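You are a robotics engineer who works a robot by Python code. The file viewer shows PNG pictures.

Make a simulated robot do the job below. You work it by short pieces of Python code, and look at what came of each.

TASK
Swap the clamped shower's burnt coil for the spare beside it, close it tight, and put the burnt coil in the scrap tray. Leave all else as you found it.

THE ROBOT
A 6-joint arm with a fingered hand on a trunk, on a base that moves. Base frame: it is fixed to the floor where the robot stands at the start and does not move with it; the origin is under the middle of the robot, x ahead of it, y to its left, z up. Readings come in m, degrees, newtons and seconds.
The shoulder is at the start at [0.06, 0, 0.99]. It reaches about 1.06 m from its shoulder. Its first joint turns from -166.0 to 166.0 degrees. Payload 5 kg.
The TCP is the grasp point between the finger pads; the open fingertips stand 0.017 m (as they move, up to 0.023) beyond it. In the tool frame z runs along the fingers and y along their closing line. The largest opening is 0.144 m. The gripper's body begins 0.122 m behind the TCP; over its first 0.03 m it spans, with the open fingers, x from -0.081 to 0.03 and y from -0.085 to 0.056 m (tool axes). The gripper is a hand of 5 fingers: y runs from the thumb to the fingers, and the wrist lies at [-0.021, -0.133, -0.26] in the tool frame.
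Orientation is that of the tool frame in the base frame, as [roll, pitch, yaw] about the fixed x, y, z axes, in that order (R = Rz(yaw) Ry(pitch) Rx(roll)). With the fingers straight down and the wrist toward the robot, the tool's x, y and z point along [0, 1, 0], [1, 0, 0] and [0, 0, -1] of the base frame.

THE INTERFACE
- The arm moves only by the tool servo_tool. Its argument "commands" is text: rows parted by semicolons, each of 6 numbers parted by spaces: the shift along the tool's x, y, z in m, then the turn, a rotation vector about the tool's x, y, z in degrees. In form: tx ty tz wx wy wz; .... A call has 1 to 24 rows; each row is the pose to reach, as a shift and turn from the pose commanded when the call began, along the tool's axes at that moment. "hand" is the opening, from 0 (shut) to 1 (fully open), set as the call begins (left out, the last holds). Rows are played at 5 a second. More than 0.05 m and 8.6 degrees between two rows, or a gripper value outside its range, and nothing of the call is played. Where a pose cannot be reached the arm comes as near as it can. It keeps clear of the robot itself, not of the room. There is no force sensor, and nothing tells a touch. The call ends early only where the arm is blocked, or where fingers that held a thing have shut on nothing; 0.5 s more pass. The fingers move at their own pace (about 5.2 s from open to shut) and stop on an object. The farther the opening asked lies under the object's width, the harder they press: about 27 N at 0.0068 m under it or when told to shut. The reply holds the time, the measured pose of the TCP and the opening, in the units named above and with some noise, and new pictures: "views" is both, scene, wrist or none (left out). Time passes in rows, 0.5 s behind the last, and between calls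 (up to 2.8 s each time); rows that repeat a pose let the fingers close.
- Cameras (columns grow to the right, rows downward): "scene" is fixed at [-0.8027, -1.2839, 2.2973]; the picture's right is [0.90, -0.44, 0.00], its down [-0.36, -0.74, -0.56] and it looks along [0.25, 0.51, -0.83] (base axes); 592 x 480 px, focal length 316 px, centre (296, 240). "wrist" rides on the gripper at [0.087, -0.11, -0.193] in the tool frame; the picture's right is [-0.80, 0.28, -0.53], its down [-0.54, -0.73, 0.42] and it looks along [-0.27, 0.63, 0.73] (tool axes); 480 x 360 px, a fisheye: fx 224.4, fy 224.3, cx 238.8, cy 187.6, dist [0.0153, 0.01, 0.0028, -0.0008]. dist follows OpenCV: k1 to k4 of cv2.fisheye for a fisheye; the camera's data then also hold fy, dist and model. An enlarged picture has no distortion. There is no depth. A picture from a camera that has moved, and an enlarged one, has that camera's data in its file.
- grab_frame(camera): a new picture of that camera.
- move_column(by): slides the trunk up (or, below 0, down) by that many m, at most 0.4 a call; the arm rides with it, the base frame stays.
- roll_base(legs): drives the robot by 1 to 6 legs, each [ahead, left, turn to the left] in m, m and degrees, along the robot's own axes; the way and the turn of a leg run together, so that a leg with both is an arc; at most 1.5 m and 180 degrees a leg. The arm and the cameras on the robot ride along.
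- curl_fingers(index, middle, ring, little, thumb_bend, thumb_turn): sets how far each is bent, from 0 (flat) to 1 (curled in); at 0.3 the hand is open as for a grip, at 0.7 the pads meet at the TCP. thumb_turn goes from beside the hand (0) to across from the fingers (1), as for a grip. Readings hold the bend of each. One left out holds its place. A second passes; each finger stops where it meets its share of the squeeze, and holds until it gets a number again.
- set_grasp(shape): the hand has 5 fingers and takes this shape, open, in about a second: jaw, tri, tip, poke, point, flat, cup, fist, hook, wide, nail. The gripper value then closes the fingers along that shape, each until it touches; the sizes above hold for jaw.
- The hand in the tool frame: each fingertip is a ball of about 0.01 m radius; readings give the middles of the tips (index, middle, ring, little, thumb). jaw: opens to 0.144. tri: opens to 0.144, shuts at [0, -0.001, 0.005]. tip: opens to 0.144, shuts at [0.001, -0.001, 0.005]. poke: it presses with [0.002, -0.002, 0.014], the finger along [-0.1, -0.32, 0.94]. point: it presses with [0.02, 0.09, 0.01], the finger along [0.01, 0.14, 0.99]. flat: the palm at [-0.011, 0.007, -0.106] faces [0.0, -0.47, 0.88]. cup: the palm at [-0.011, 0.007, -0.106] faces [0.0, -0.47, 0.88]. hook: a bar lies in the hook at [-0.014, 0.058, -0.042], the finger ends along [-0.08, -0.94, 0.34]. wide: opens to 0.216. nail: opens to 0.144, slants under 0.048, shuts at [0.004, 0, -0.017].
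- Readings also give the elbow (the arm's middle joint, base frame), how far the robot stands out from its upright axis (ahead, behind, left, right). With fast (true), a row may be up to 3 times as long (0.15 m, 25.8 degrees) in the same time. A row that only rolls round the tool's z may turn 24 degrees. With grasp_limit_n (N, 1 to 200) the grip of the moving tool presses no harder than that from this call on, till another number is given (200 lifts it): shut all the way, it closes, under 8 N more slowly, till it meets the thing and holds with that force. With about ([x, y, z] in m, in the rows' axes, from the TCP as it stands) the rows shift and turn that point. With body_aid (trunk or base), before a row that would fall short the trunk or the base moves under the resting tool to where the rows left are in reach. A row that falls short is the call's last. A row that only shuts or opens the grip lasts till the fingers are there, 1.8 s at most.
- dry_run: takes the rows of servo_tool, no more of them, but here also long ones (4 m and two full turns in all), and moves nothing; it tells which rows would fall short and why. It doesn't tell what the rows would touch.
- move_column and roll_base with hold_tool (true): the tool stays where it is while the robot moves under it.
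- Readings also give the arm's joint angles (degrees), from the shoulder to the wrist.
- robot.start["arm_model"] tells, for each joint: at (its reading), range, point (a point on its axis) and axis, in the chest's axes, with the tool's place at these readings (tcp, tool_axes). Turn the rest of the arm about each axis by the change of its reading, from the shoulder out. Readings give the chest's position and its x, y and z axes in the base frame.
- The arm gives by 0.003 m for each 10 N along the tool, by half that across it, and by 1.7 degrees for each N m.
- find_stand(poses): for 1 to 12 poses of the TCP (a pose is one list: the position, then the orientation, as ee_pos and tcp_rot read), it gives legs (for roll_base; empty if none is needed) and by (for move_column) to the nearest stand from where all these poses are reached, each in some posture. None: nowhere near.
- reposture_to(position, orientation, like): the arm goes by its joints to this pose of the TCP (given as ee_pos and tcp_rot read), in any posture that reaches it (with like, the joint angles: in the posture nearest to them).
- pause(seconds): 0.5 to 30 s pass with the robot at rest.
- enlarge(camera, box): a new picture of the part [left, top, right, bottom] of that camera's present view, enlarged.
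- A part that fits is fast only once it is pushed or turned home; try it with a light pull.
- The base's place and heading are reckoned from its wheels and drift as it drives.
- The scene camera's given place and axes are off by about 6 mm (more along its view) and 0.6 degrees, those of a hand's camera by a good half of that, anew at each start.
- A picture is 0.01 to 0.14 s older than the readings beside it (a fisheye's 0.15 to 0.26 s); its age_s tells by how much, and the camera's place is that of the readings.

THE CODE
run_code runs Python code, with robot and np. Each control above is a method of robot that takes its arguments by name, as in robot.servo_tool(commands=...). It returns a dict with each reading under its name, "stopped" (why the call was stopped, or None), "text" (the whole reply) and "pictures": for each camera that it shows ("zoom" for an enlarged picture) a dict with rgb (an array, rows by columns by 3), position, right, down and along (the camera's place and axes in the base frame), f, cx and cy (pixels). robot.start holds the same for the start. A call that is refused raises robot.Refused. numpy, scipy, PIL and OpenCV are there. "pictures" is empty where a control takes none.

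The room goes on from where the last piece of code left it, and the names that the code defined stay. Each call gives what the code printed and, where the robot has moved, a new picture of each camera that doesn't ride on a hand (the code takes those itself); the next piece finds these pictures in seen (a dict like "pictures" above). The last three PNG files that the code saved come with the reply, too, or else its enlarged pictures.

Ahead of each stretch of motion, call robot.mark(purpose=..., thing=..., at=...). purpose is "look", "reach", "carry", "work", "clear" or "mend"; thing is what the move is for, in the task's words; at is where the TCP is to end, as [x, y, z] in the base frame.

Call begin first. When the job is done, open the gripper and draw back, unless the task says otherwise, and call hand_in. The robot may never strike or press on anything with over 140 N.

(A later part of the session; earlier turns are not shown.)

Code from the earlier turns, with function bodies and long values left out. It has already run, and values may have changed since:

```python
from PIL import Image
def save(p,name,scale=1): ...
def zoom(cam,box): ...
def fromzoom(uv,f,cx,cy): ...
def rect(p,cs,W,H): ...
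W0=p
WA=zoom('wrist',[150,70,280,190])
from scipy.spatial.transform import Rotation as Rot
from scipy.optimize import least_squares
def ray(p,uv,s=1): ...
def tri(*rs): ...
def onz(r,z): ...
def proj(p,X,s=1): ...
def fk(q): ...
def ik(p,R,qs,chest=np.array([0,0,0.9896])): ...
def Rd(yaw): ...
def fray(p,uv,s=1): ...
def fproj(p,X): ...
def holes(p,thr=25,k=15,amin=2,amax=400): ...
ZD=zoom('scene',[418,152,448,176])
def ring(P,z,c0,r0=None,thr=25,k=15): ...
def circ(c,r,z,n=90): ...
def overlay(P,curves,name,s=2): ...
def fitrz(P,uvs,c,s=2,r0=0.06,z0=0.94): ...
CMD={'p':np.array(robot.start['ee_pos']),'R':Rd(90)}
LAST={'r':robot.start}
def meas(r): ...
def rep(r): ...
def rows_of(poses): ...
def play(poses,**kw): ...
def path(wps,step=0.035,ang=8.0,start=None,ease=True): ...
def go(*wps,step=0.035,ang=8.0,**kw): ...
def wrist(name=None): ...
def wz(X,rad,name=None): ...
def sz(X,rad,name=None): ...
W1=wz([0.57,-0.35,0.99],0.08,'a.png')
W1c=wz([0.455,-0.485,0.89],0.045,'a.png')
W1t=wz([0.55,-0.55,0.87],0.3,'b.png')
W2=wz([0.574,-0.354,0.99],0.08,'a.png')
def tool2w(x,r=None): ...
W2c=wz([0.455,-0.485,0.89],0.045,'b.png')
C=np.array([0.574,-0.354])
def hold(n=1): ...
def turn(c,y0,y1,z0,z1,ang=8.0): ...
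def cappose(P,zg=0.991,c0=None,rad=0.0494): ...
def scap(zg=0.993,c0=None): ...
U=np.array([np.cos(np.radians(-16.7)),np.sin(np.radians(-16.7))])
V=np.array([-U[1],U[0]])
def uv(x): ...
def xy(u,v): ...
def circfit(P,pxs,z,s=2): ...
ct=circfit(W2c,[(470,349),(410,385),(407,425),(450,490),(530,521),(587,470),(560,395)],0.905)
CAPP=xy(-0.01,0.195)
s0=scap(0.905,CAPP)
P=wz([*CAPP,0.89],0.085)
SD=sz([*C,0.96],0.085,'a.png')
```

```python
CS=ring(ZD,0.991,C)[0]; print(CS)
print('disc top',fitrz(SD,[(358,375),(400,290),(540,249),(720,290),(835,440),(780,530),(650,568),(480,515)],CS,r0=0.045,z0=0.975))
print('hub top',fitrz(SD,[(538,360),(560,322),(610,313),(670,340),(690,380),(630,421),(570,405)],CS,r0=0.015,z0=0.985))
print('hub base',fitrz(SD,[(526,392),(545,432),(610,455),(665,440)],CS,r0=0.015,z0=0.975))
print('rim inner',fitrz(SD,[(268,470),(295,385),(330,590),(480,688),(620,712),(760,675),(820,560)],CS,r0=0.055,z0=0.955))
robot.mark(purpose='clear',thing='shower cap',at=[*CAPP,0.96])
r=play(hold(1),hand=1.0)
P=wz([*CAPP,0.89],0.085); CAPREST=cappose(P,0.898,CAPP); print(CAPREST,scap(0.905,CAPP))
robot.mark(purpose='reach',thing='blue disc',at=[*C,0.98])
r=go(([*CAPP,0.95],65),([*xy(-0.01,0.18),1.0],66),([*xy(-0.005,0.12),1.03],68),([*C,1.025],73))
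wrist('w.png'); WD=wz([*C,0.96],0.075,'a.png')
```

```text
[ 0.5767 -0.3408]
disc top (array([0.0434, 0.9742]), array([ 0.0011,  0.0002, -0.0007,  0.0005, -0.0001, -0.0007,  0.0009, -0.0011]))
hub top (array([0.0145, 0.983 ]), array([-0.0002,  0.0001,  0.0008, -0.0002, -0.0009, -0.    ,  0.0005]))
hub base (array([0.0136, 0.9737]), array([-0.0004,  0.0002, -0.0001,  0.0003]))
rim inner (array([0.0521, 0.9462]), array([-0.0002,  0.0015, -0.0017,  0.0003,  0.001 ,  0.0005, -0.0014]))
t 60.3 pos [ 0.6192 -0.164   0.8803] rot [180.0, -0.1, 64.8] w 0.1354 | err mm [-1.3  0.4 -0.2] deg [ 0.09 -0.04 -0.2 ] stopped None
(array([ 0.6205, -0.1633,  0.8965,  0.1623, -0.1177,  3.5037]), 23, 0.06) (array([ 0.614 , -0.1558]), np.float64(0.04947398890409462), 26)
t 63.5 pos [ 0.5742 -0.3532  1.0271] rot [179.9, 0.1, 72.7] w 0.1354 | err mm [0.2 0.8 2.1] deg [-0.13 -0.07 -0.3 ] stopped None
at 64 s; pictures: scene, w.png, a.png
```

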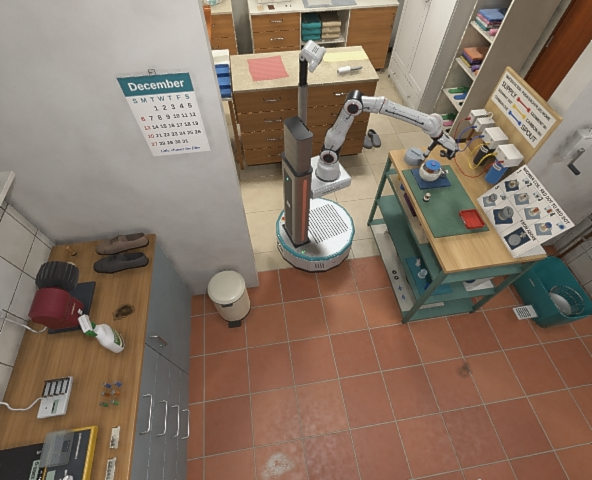

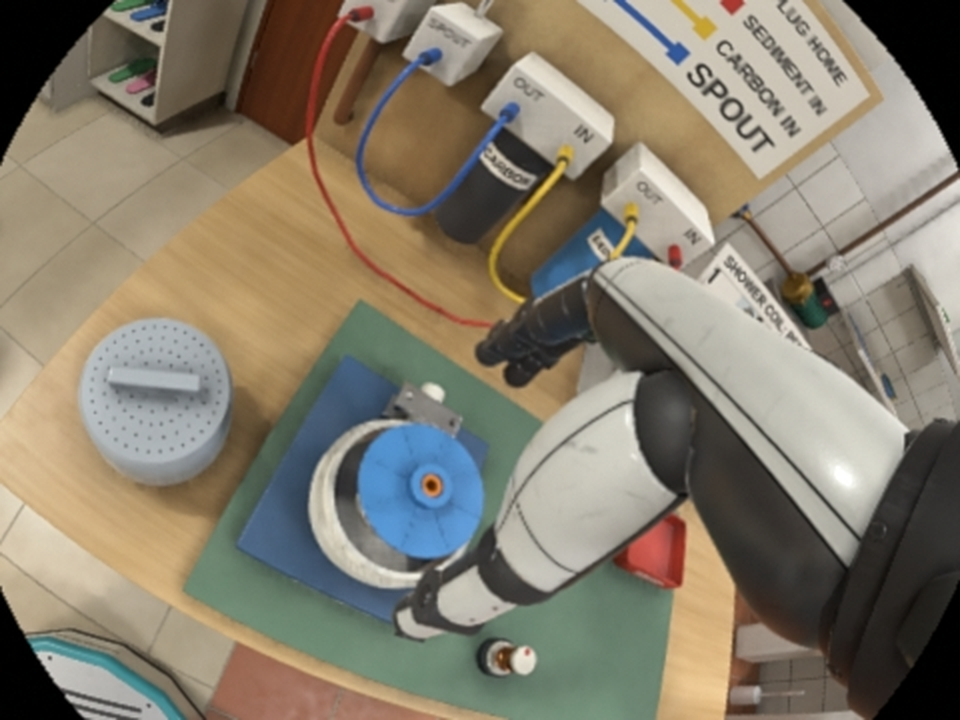

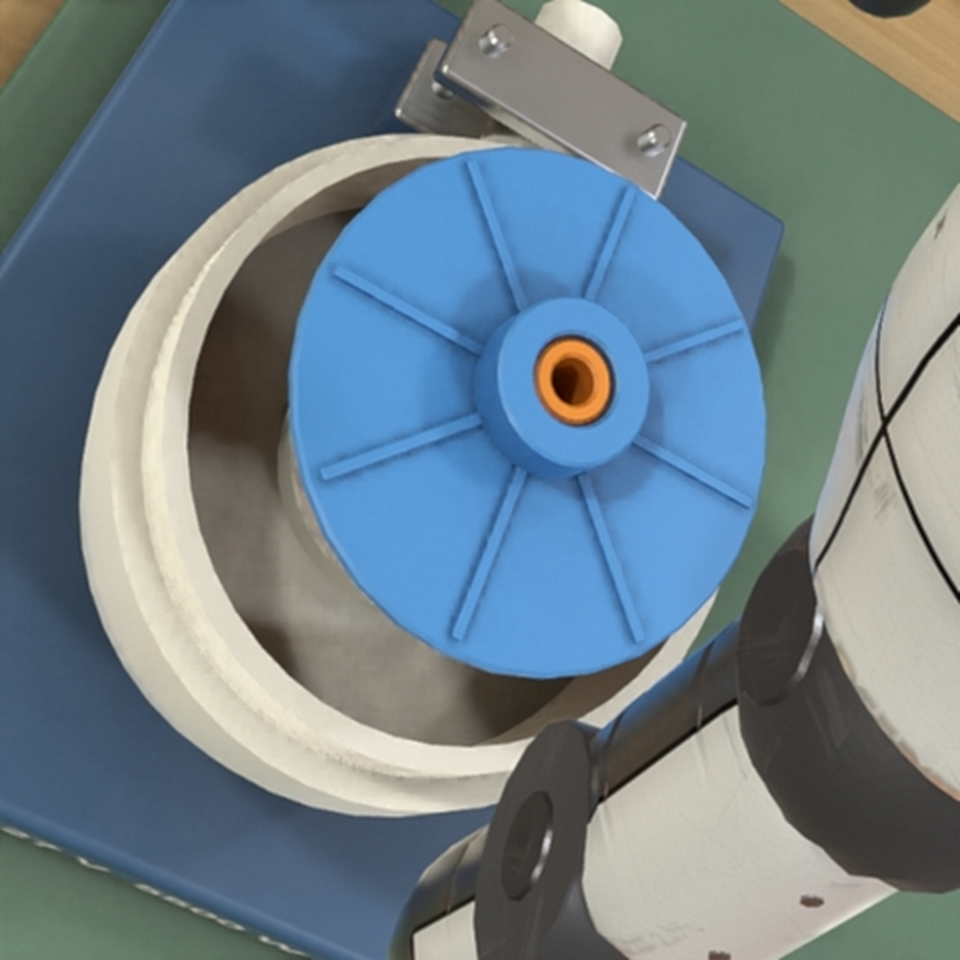

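```python
CW=np.array([0.5772,-0.354])
print('disc top',fitrz(WD,[(298,370),(330,250),(420,165),(520,148),(640,188),(735,300),(765,430),(720,580),(560,676),(420,630),(330,530)],CW,r0=0.045,z0=0.975))
print('hub top',fitrz(WD,[(497,372),(520,317),(570,297),(625,323),(649,385),(630,447),(578,468),(520,438)],CW,r0=0.015,z0=0.985))
print('hub base',fitrz(WD,[(475,385),(487,435),(520,467),(560,478)],CW,r0=0.015,z0=0.975))
print('rim inner',fitrz(WD,[(188,430),(205,310),(265,240),(370,170),(205,540),(270,665),(360,730),(450,746)],CW,r0=0.055,z0=0.955))
C=np.array([0.575,-0.3535])
r=play(path([([*C,1.002],73)],step=0.0016),hand=0.30)
print(r['fingertips'],r['bend'])
def balls(P,r=None,rad=0.01,idx=(0,1,4),off=(0,0,0)):
    r=r or LAST['r']; out=[]
    for i in idx:
        c=tool2w(np.array(r['fingertips'][i])+off,r); d=c-P['position']; d/=np.linalg.norm(d)
        a=np.cross(d,[0,0,1]);a/=np.linalg.norm(a);b=np.cross(d,a);t=np.linspace(0,6.28,40)[:,None]
        out.append(c+rad*(a*np.cos(t)+b*np.sin(t)))
    return out
P=wz([*C,0.99],0.055); overlay(P,balls(P),'a.png')
S=sz([*C,0.99],0.07,'b.png')
```

```text
disc top (array([0.0439, 0.972 ]), array([-0.0004,  0.0006,  0.0009,  0.0001,  0.0001, -0.0002, -0.0003, -0.0004,  0.0002, -0.0005, -0.0002]))
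hub top (array([0.0141, 0.9816]), array([ 0.    , -0.0002, -0.0001,  0.0002, -0.0002,  0.0001,  0.    ,  0.0001]))
hub base (array([0.014 , 0.9728]), array([ 0.    ,  0.0001, -0.0001,  0.    ]))
rim inner (array([0.0524, 0.9428]), array([-0.0005,  0.0014, -0.0006, -0.    , -0.0008,  0.0004,  0.0005, -0.0004]))
t 69.5 pos [ 0.5733 -0.3537  1.0022] rot [179.9, 0.2, 72.7] w 0.0414 | err mm [-1.7 -0.2  0.2] deg [-0.22 -0.04 -0.3 ] stopped None
[[0.0119, 0.0327, 0.006], [-0.013, 0.0319, 0.0061], [-0.0349, -0.0098, -0.0798], [-0.0509, -0.013, -0.0886], [-0.0004, -0.0326, 0.0054]] [0.58, 0.58, 0.95, 0.96, 0.59, 1.0]
at 70 s; pictures: scene, a.png, b.png
```

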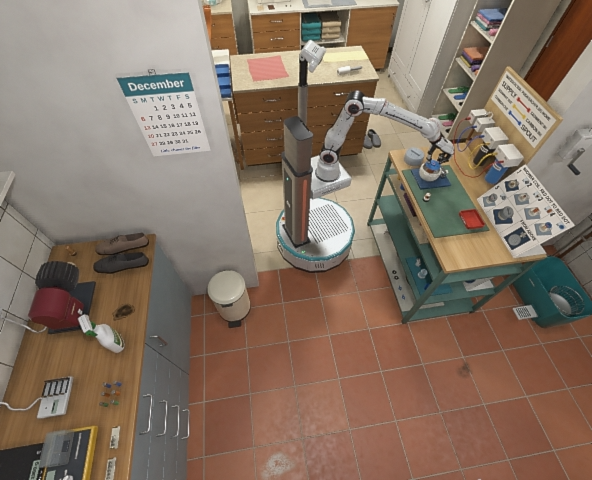

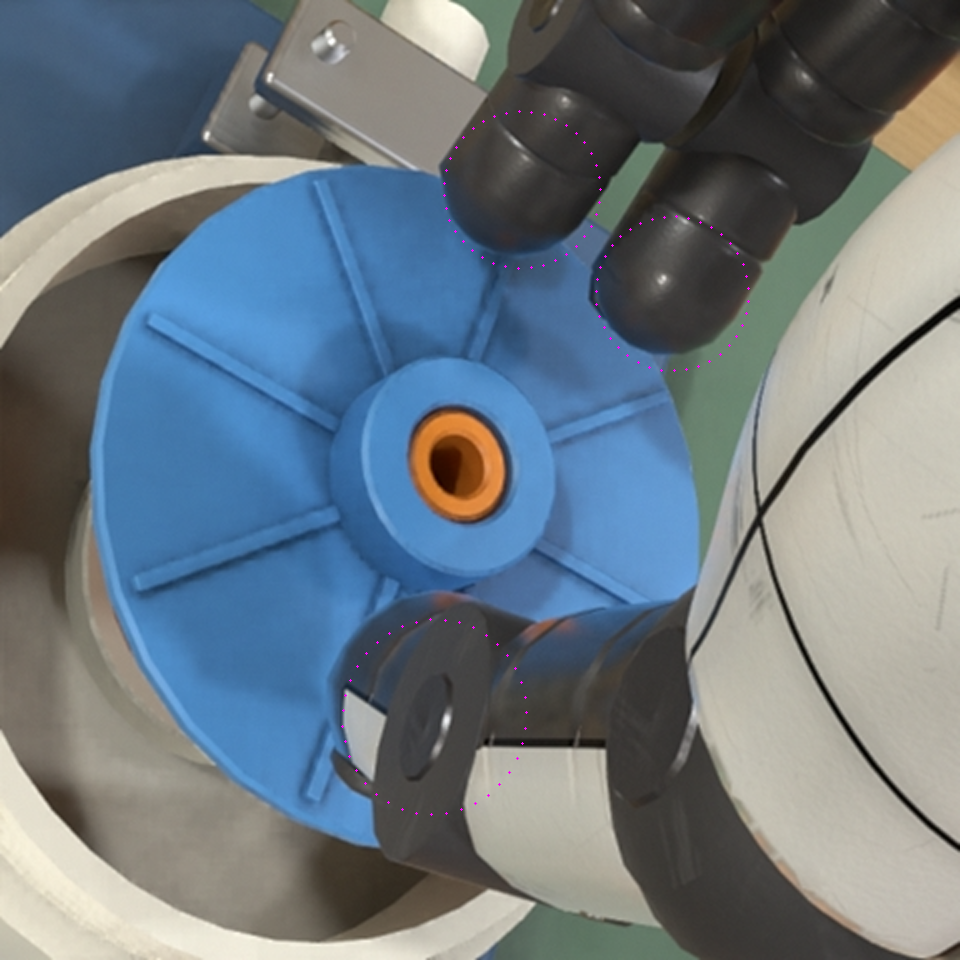

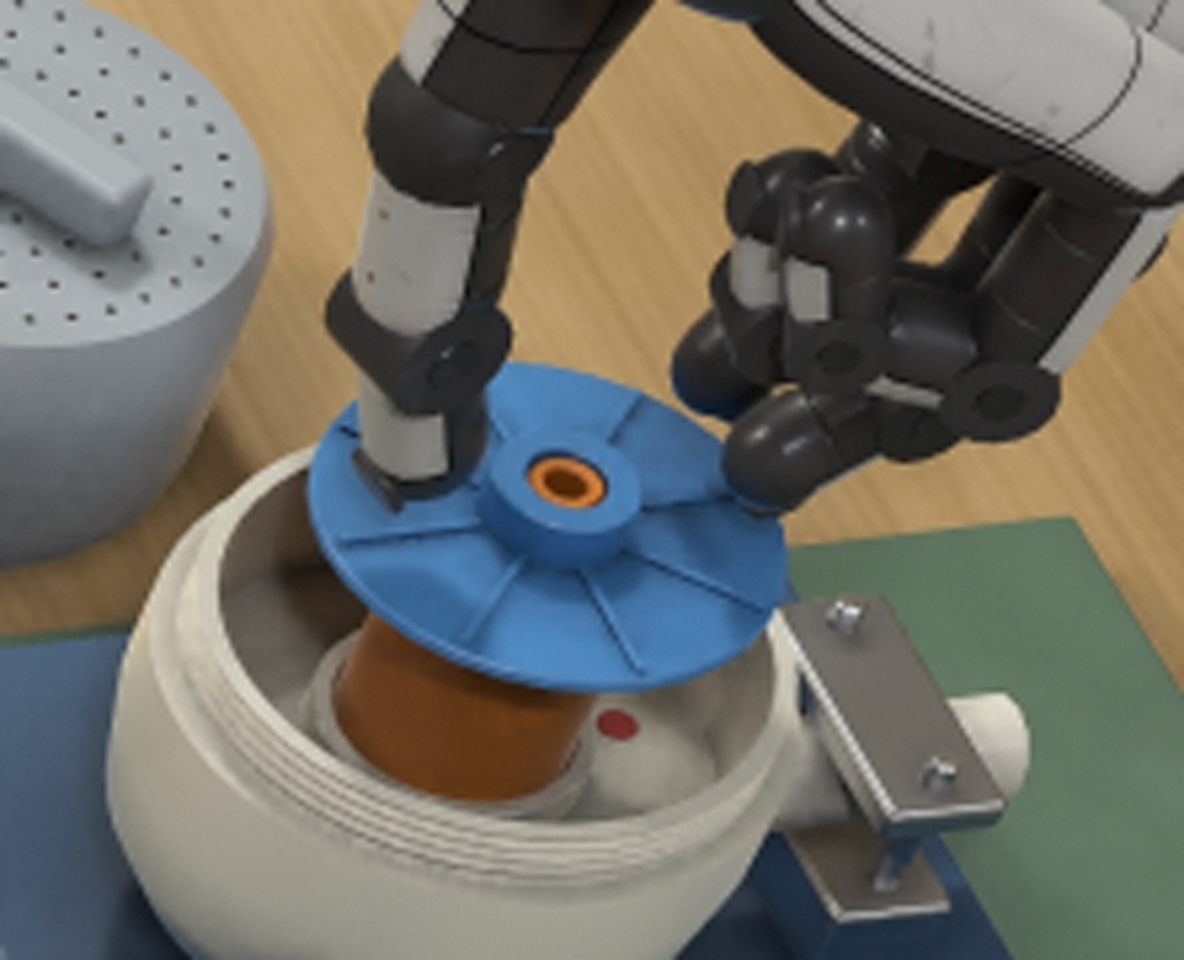

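```python
r=go(([*C,0.9898],73),step=0.005)
P0=wz([*C,0.98],0.055)
r=play(hold(1),hand=0.05,grasp_limit_n=10)
print(r['fingertips'],r['bend'])
P=wz([*C,0.98],0.055,'a.png'); S=sz([*C,0.99],0.07,'b.png'); DG=P; DGr=r
```

```text
t 70.6 pos [ 0.5738 -0.3524  0.9916] rot [179.9, 0.2, 72.7] w 0.0415 | err mm [-1.2  1.1  1.8] deg [-0.22 -0.04 -0.3 ] stopped None
t 71.9 pos [ 0.5738 -0.3525  0.9914] rot [179.9, 0.2, 72.7] w 0.0194 | err mm [-1.2  1.   1.6] deg [-0.22 -0.04 -0.3 ] stopped None
[[0.0133, 0.0192, 0.0063], [-0.013, 0.0183, 0.0047], [-0.0351, -0.0092, -0.0838], [-0.0522, -0.0113, -0.093], [0.0001, -0.0225, 0.0034]] [0.65, 0.66, 0.98, 0.99, 0.64, 1.0]
at 72 s; pictures: scene, a.png, b.png
```

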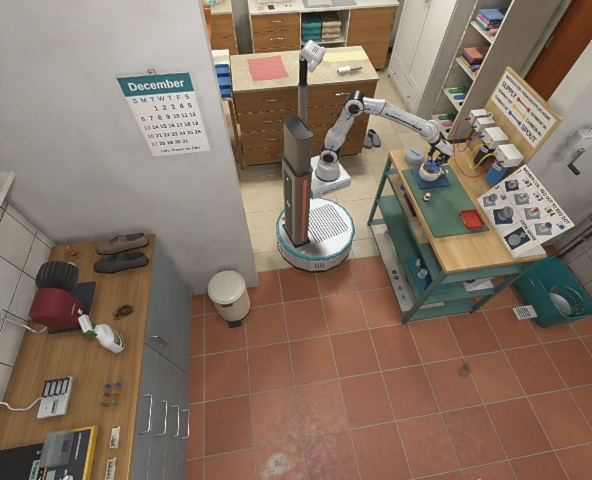

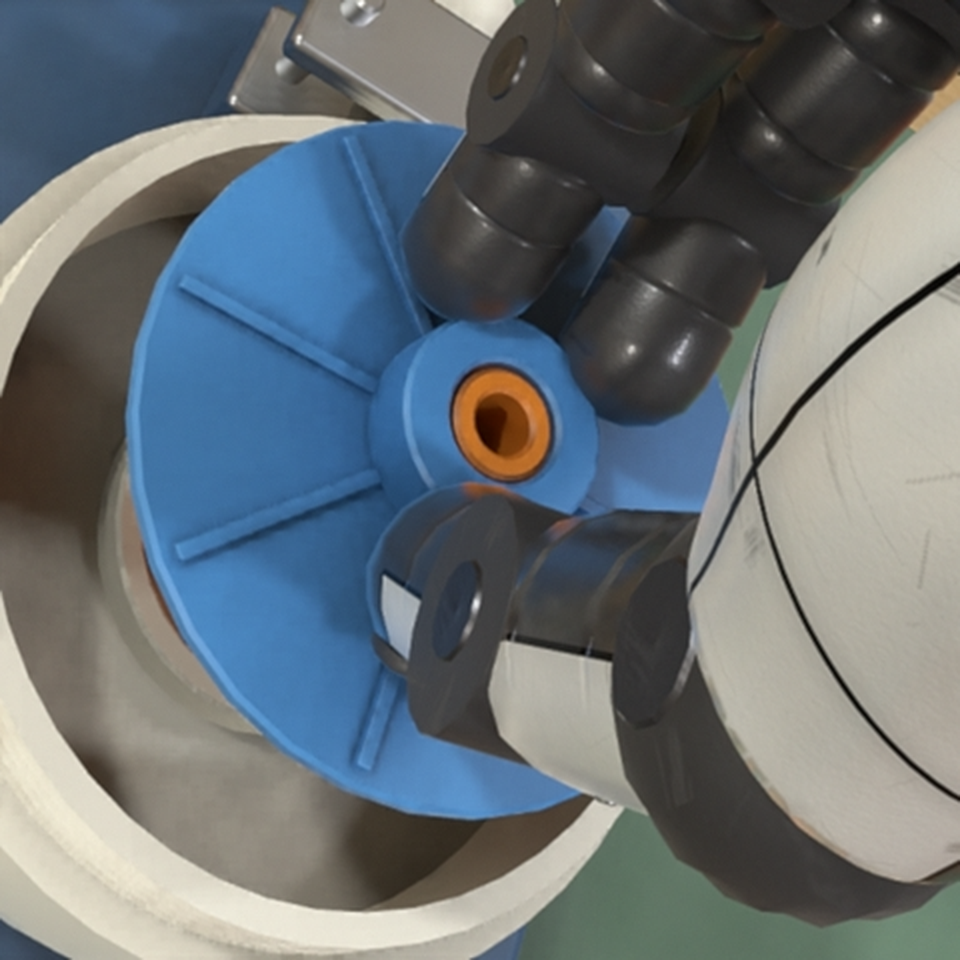

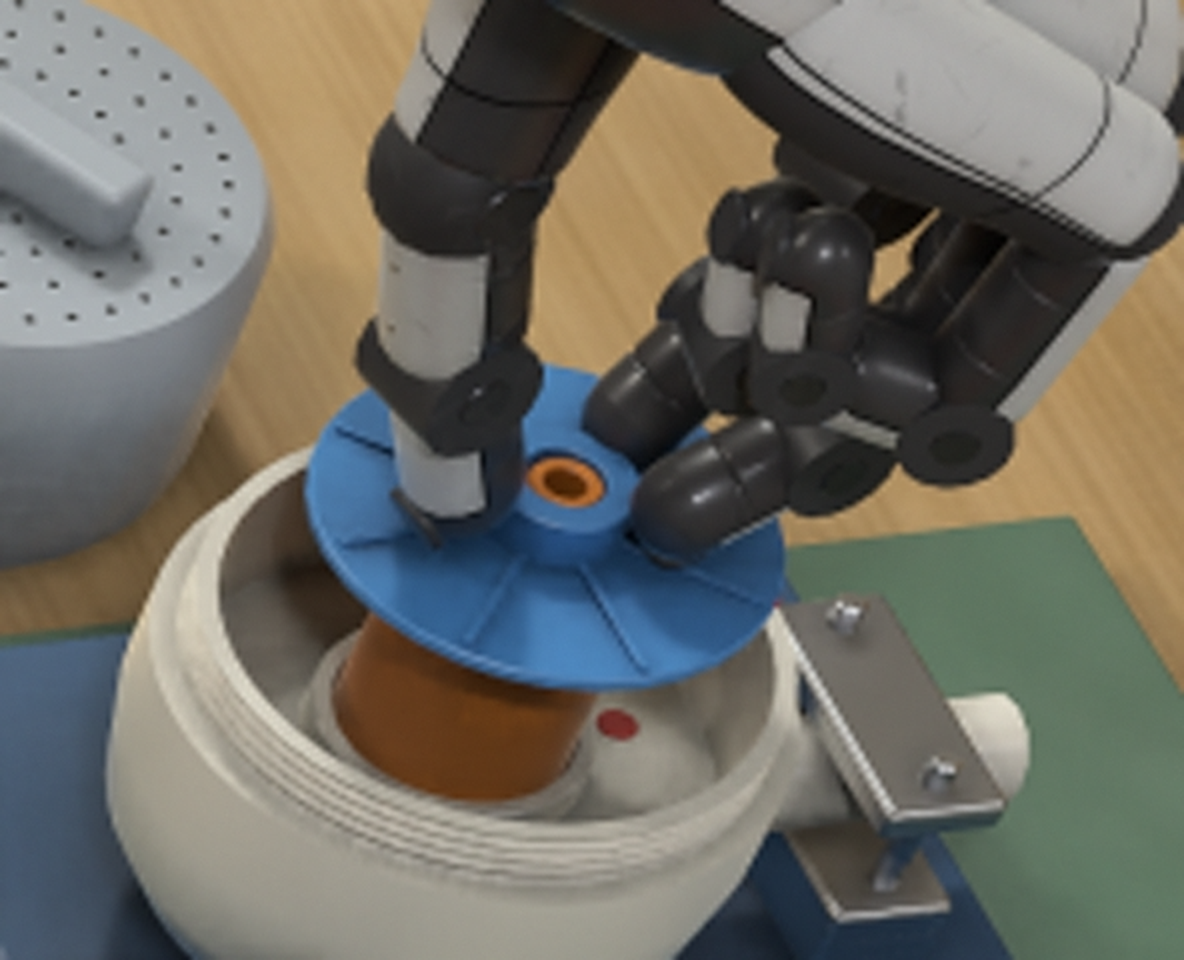

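```python
DISCP=xy(0.105,-0.175); SLVP=xy(-0.02,-0.27); print(DISCP,SLVP)
robot.mark(purpose='carry',thing='blue disc',at=[*DISCP,0.874])
r=go(([*C,0.999],73),step=0.003)
print(r['fingertips'],r['bend'])
P=wz([*C,0.989],0.055,'a.png'); S=sz([*C,0.99],0.07,'b.png')
```

```text
[ 0.6253 -0.5513] [ 0.4783 -0.6064]
t 73.3 pos [ 0.5745 -0.3532  1.0002] rot [179.9, 0.2, 72.7] w 0.0094 | err mm [-0.5  0.3  1.2] deg [-0.22 -0.04 -0.3 ] stopped stopped in row 4: the held thing left the tool; the commanded pose is now the measured one
clock: 73.3
ee_pos: [0.5745, -0.3532, 1.0002]
tcp_rot: [179.9, 0.2, 72.7]
gripper_width: 0.0094
shape: tri
bend: [0.68, 0.69, 0.97, 0.98, 0.67, 1.0]
fingertips: [[0.012, 0.014, 0.0055], [-0.0125, 0.013, 0.0057], [-0.0349, -0.0095, -0.083], [-0.0509, -0.0119, -0.0914], [0.0001, -0.0169, 0.0039]]
joint angles: [41.4, 9.7, 0.0, 95.6, 8.7, 48.9, -48.9]
elbow: [0.1362, -0.0663, 1.3325]
joints allow a turn about the tool's z of: [140.0, -90.0]
trunk travel left (down, up): [-0.399, 0.191]
robot x, y, heading: [-0.003, 0.0054, 0.2]
stands out: [0.641, 0.319, 0.319, 0.448]
chest position: [0.0001, 0.0002, 0.9894]
chest axes: [[1.0, 0.0, -0.0007], [0.0, 1.0, 0.0005], [0.0007, -0.0005, 1.0]]
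stopped in row 4: the held thing left the tool; the commanded pose is now the measured one
[[0.012, 0.014, 0.0055], [-0.0125, 0.013, 0.0057], [-0.0349, -0.0095, -0.083], [-0.0509, -0.0119, -0.0914], [0.0001, -0.0169, 0.0039]] [0.68, 0.69, 0.97, 0.98, 0.67, 1.0]
at 73 s; pictures: scene, a.png, b.png
```

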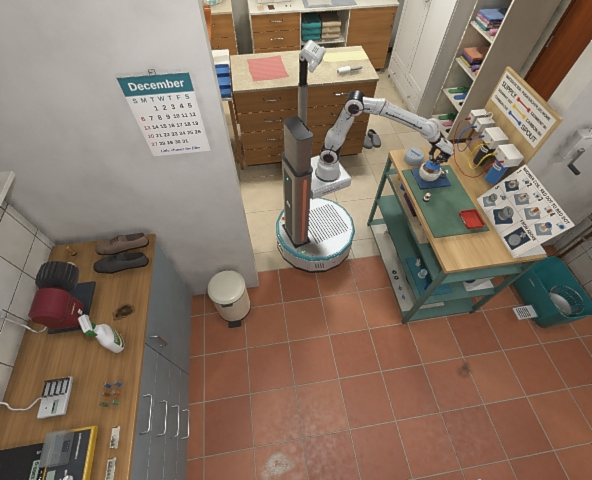

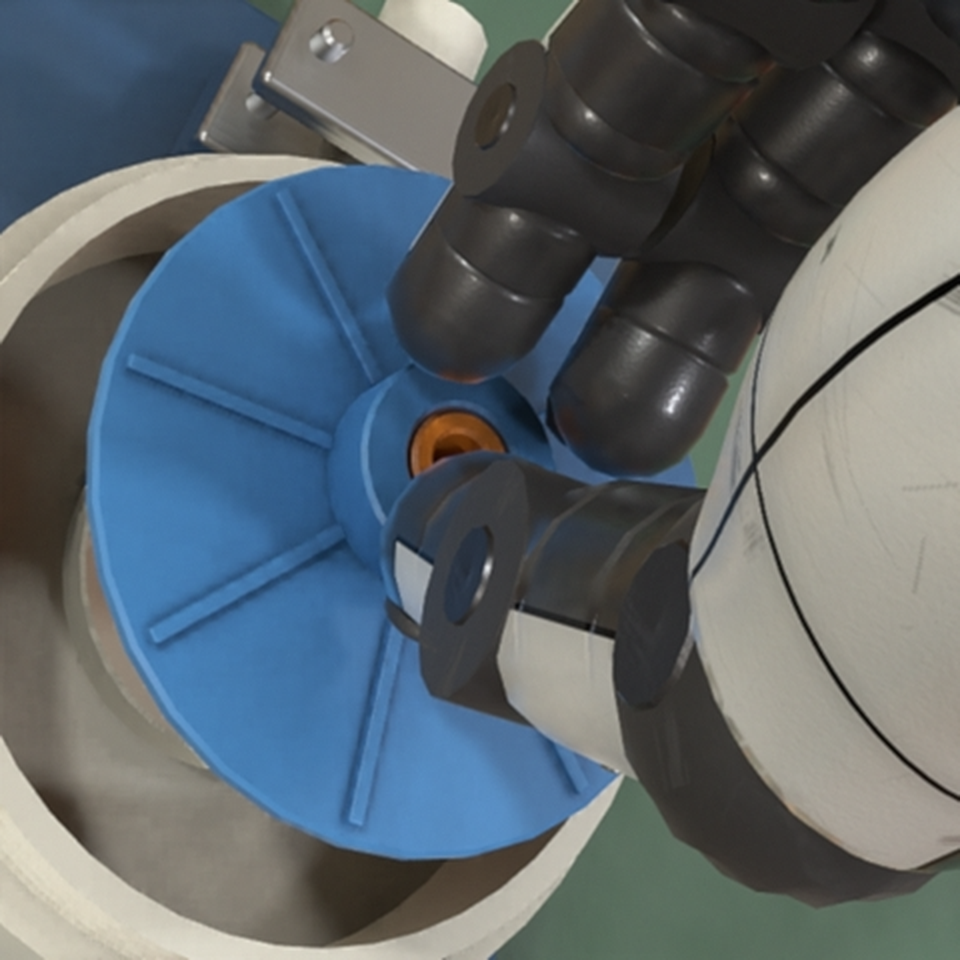

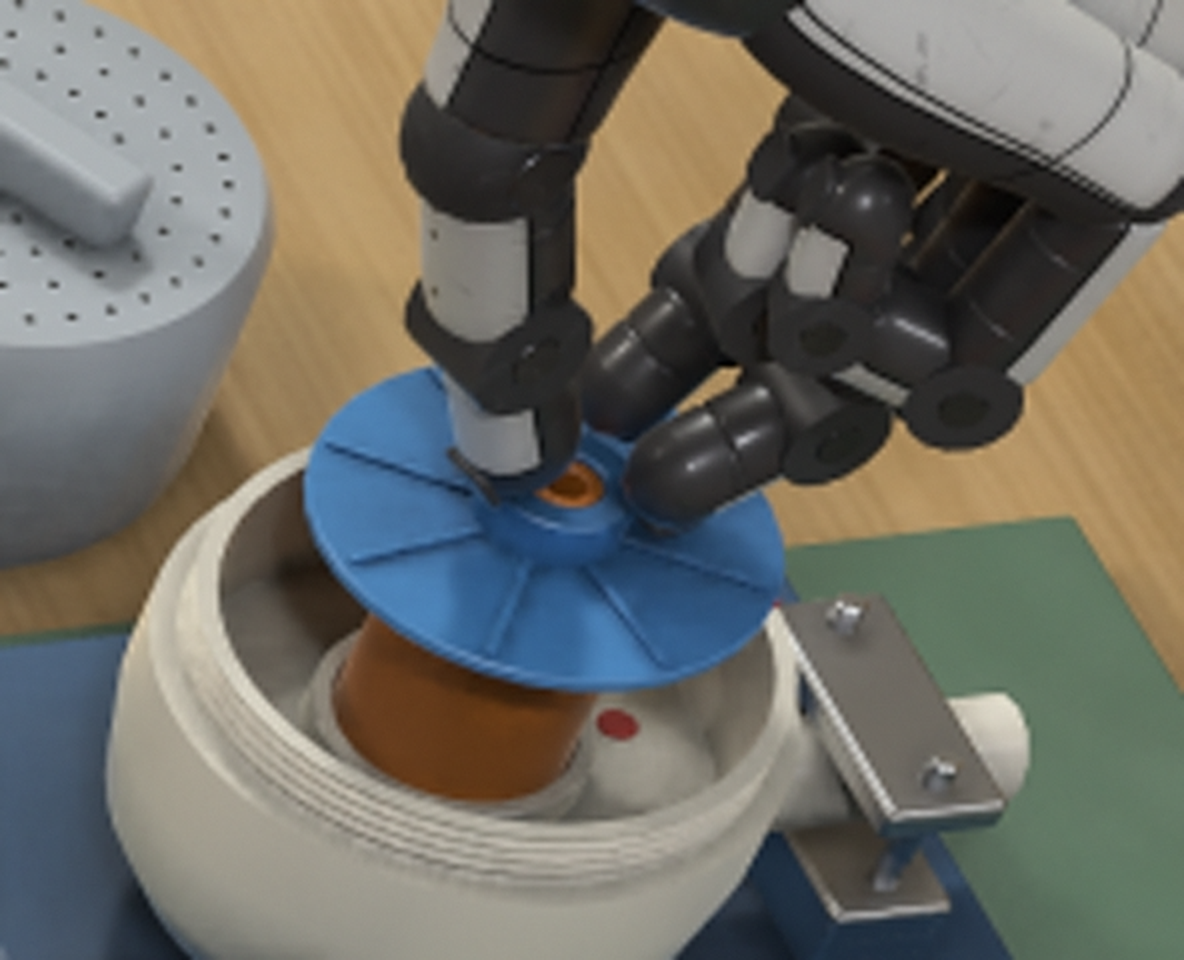

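```python
print('bar top',tri(ray(W1,(424,500),2),ray(W2,(621,597),2)),tri(ray(W1,(394,458),2),ray(W2,(574,609),2)),tri(ray(W1,(714,288),2),ray(W2,(480,236),2)))
robot.mark(purpose='mend',thing='blue disc',at=[*C,0.9755])
r=play([(np.array([*C,1.002]),Rd(73))]*3,hand=0.72)
print(r['fingertips'])
```

```text
bar top (array([ 0.579 , -0.3208,  1.0042]), [0.0002, 0.0002]) (array([ 0.588 , -0.3237,  1.0038]), [0.0001, 0.0001]) (array([ 0.5697, -0.3875,  1.0047]), [0.0001, 0.0001])
t 74.3 pos [ 0.574  -0.3543  1.0014] rot [179.9, 0.2, 72.7] w 0.1042 | err mm [-1.  -0.8 -0.6] deg [-0.22 -0.04 -0.3 ] stopped None
[[0.0128, 0.0622, 0.0053], [-0.012, 0.0624, 0.0053], [-0.0347, -0.0091, -0.079], [-0.0515, -0.0108, -0.0874], [0.0, -0.0628, 0.0043]]
at 74 s; pictures: scene
```

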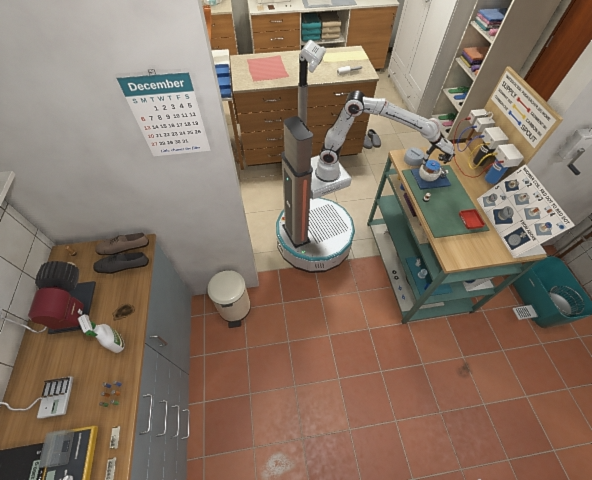

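```python
r=go(([*C,0.9755],73),step=0.01)
r=play(hold(1),hand=0.52,grasp_limit_n=8)
print(r['fingertips'],r['bend'])
P=wz([*C,0.975],0.065,'a.png'); S=sz([*C,0.98],0.08,'b.png'); DG=P; DGr=r
```

```text
t 75.3 pos [ 0.5745 -0.3532  0.974 ] rot [180.0, 0.2, 72.7] w 0.1045 | err mm [-0.5  0.3 -1.5] deg [-0.19  0.06 -0.3 ] stopped None
t 76.6 pos [ 0.5745 -0.3534  0.9744] rot [179.9, 0.2, 72.7] w 0.0796 | err mm [-0.5  0.1 -1.1] deg [-0.22 -0.04 -0.3 ] stopped None
[[0.0112, 0.0476, 0.0065], [-0.012, 0.0485, 0.0057], [-0.0351, -0.0101, -0.0847], [-0.0508, -0.0095, -0.0925], [-0.0003, -0.0515, 0.0051]] [0.49, 0.49, 0.98, 0.99, 0.46, 1.0]
at 77 s; pictures: scene, a.png, b.png
```

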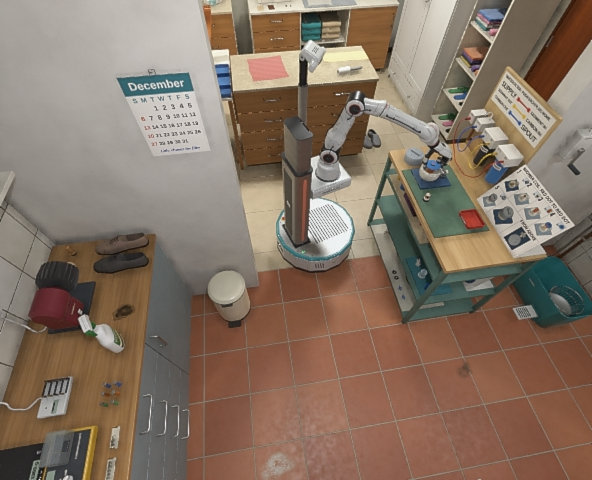

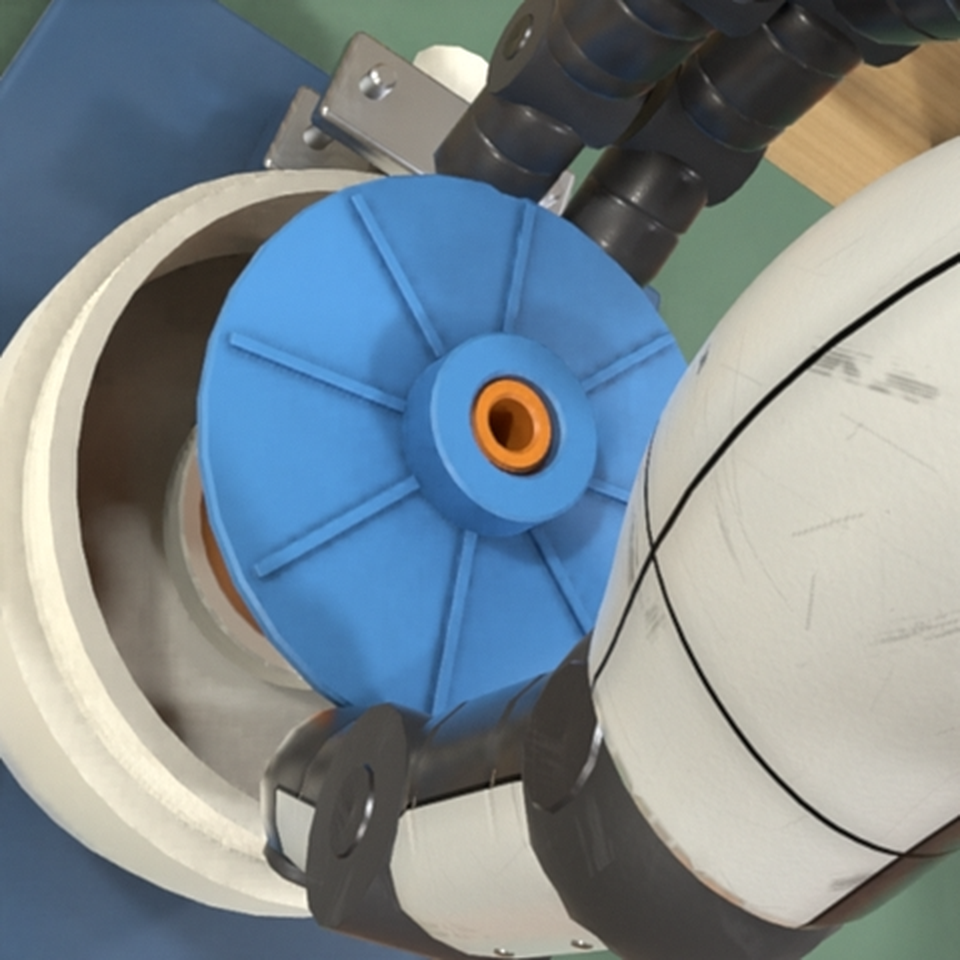

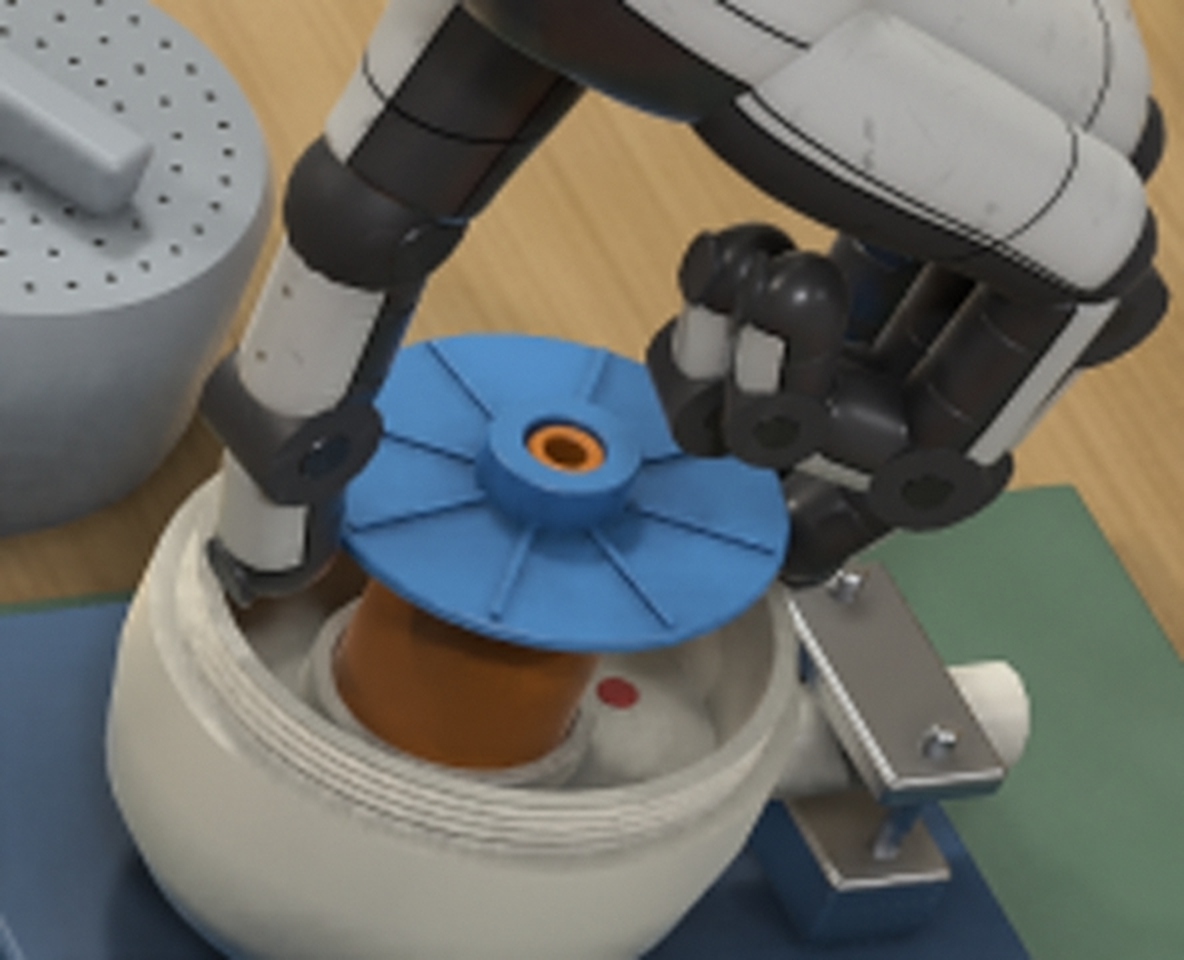

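```python
BAR=np.array([0.6205,-0.1633])-0.0022*np.array([0.906,-0.423])
robot.mark(purpose='carry',thing='blue disc',at=[*BAR,0.916])
r=go(([*C,0.996],73),step=0.003)
print(r['fingertips'],r['bend'])
P=wz([*C,0.99],0.065,'a.png'); S=sz([*C,0.98],0.08,'b.png'); DL=P; DLr=r
```

```text
t 78.6 pos [ 0.5742 -0.3534  0.9951] rot [179.9, 0.2, 72.7] w 0.0681 | err mm [-0.8  0.1 -0.9] deg [-0.22 -0.04 -0.3 ] stopped None
[[0.0117, 0.0413, 0.005], [-0.0121, 0.0421, 0.0049], [-0.035, -0.0098, -0.081], [-0.0506, -0.0115, -0.0907], [-0.0001, -0.0485, 0.0044]] [0.52, 0.52, 0.96, 0.97, 0.5, 1.0]
at 79 s; pictures: scene, a.png, b.png
```

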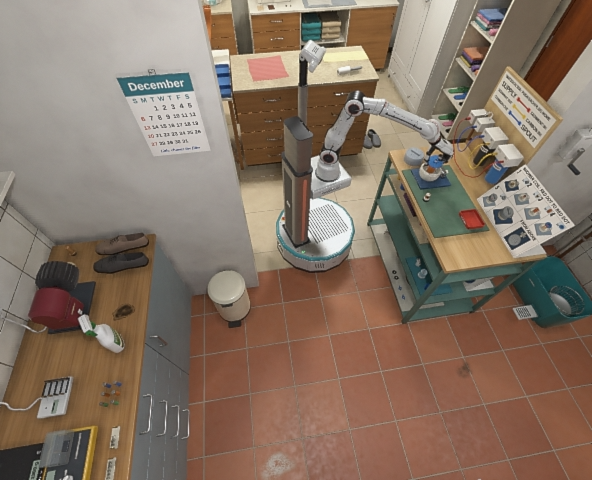

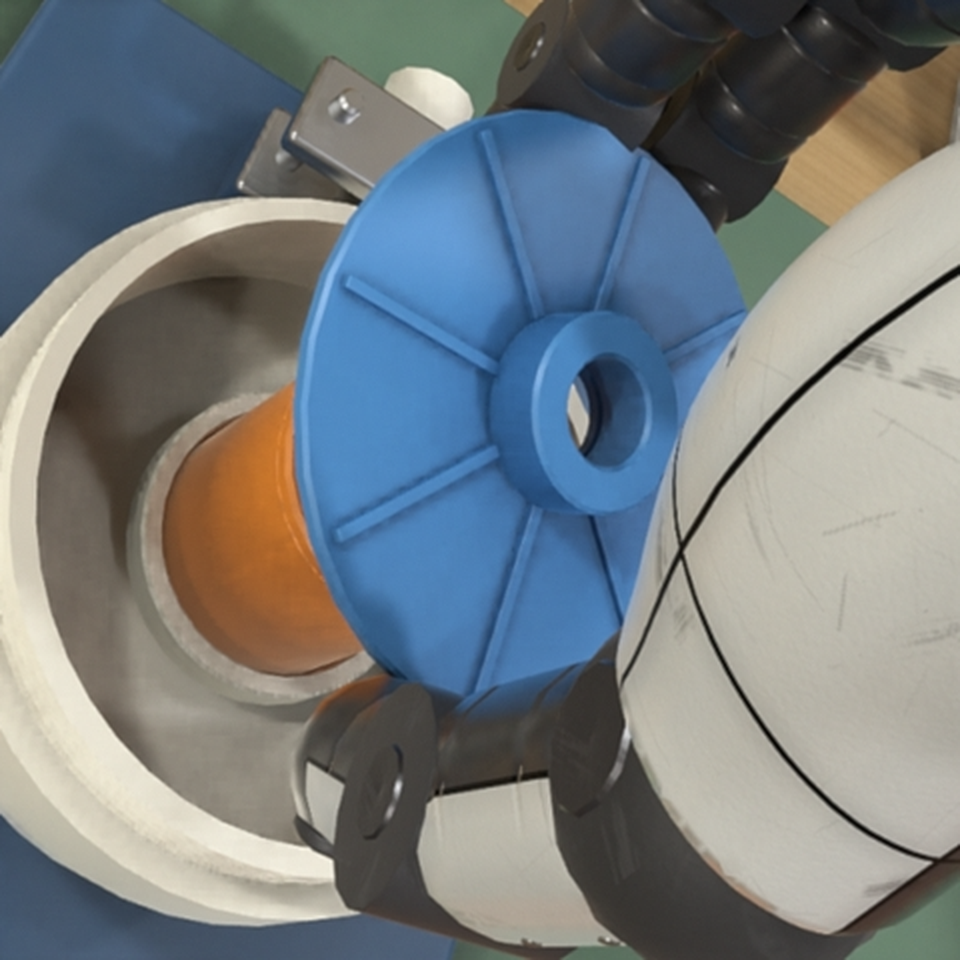

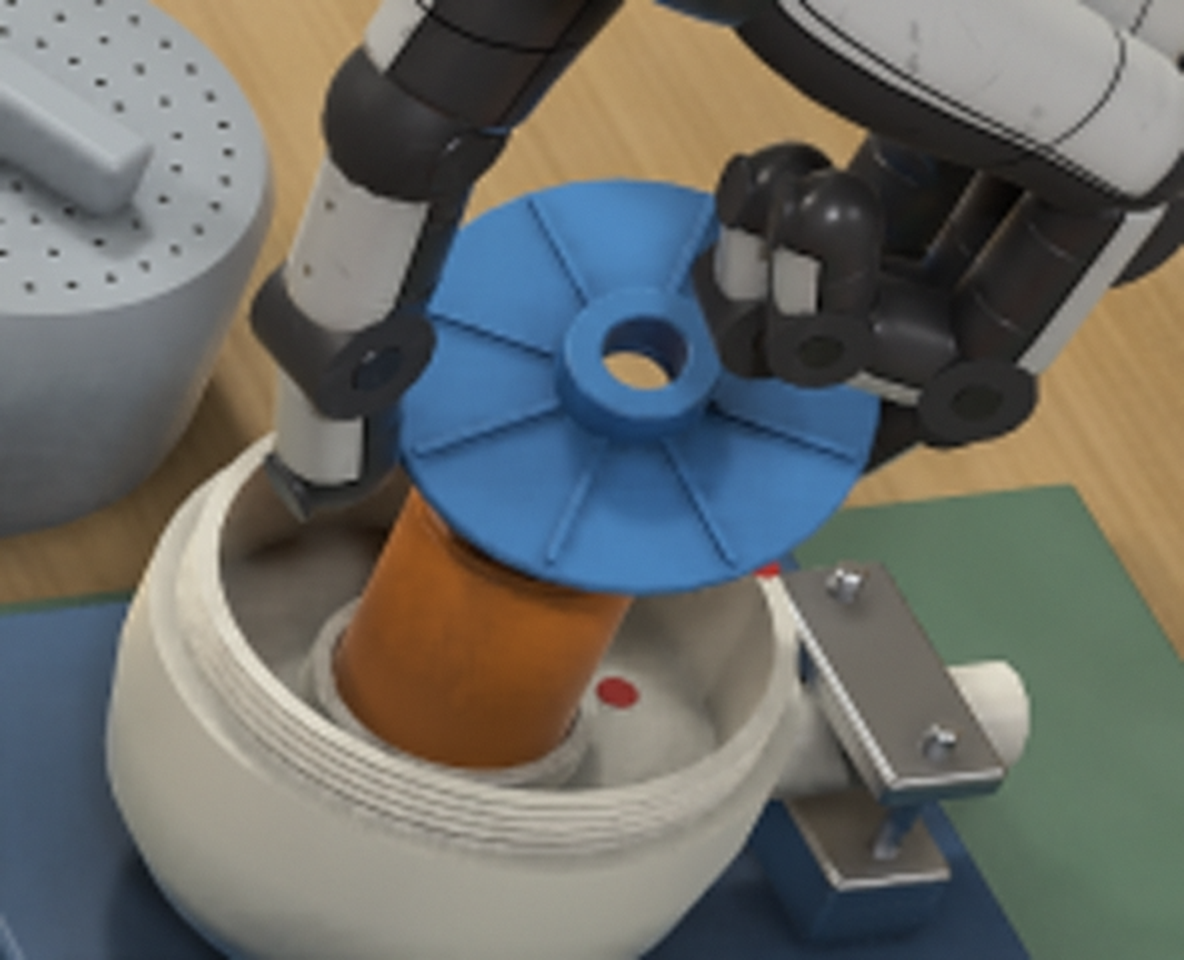

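```python
e=np.array([onz(ray(WD,u,2),0.9735)[:2] for u in [(472,163),(337,270),(323,474),(458,638),(641,639),(750,503),(742,324),(632,188)]])
print(e.mean(0),np.linalg.norm(e-e.mean(0),axis=1))
RR=np.linalg.norm(e-e.mean(0),axis=1).mean()
def axisfit(obs,x0,ribs=None,fix_tilt=False):
    # obs: (picture, pixels(2x), radius, height along the axis)
    def f(x):
        Rm=Rot.from_rotvec(np.radians([x[3],x[4],0])).as_matrix(); n=Rm[:,2]; out=[]
        for P,px,rad,h in obs:
            c=x[:3]+n*h
            for u in px:
                o,d=ray(P,u,2); X=o+d*((c-o)@n)/(d@n); out.append((np.linalg.norm(X-c)-rad)*1000)
        for P,u,k in ribs or []:
            a=np.radians(x[5]+45*k); X=x[:3]+Rm@np.array([RR*np.cos(a),RR*np.sin(a),0.001]); o,d=ray(P,u,2)
            out+=list(np.cross(X-o,d)*1000)
        if fix_tilt: out+=[x[3]*10,x[4]*10]
        return np.array(out+[1e-4*(x[5]-x0[5])])
    o=least_squares(f,x0,x_scale=[.001]*3+[1]*3); return o.x,round(float(np.sqrt(np.mean(o.fun**2))),3)
obs=[(DL,[(306,370),(325,270),(380,172),(460,122),(540,111),(640,148),(715,235),(312,480),(345,600)],0.0439,0),
     (DL,[(537,410),(555,340),(605,311),(655,342),(678,415),(615,512),(560,485)],0.0139,0.009),
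     (DL,[(571,400),(605,353),(652,410),(618,467)],0.0077,0.009)]
ribs=[(DL,(644,156),0),(DL,(487,132),1),(DL,(349,281),2),(DL,(339,538),3)]
x,e=axisfit(obs,[*C,1.0,10,-10,-10],ribs); print(x,e)
n=Rot.from_rotvec(np.radians([x[3],x[4],0])).as_matrix()[:,2]
p,R=meas(DLr); print('in tool',R.T@(x[:3]-p),R.T@n)
```

```text
[ 0.5772 -0.3539] [0.0416 0.042  0.042  0.042  0.0418 0.0417 0.0419 0.0422]
[  0.5757  -0.3562   1.0062  10.6065 -10.8333 -10.0171] 0.371
in tool [-0.0023  0.0023 -0.0111] [-0.2336 -0.1223 -0.9646]
at 79 s; pictures: none, as the robot has not moved
```

```python
ST=sz([0.58,-0.71,0.87],0.085,'a.png')
W2f=dict(W0,position=W2['position'],right=W2['right'],down=W2['down'],along=W2['along'])
for k,a,b in [('BL',(556,349),(160,219)),('BR',(634,314),(176,147)),('FR',(687,381),(256,152)),('FL',(615,409),(254,224)),('matBR',(620,305),(151,153)),('matFR',(782,528),(394,184))]:
    print(k,tri(ray(W1t,a,2),fray(W2f,b,2)))
im=Image.fromarray(np.asarray(W1t['rgb']).astype(np.uint8)).crop((265,145,355,225)).resize((900,800),Image.BICUBIC); im.save('b.png')
```

```text
BL (array([ 0.6497, -0.6879,  0.8687]), [0.0072, 0.0072])
BR (array([ 0.6206, -0.7682,  0.8992]), [0.0012, 0.0012])
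FR (array([ 0.5311, -0.7535,  0.8946]), [0.0013, 0.0013])
FL (array([ 0.5652, -0.6444,  0.8972]), [0.0009, 0.0009])
matBR (array([ 0.6431, -0.796 ,  0.8728]), [0.0007, 0.0007])
matFR (array([ 0.3428, -0.7148,  0.8663]), [0.001, 0.001])
at 79 s; pictures: a.png, b.png
```

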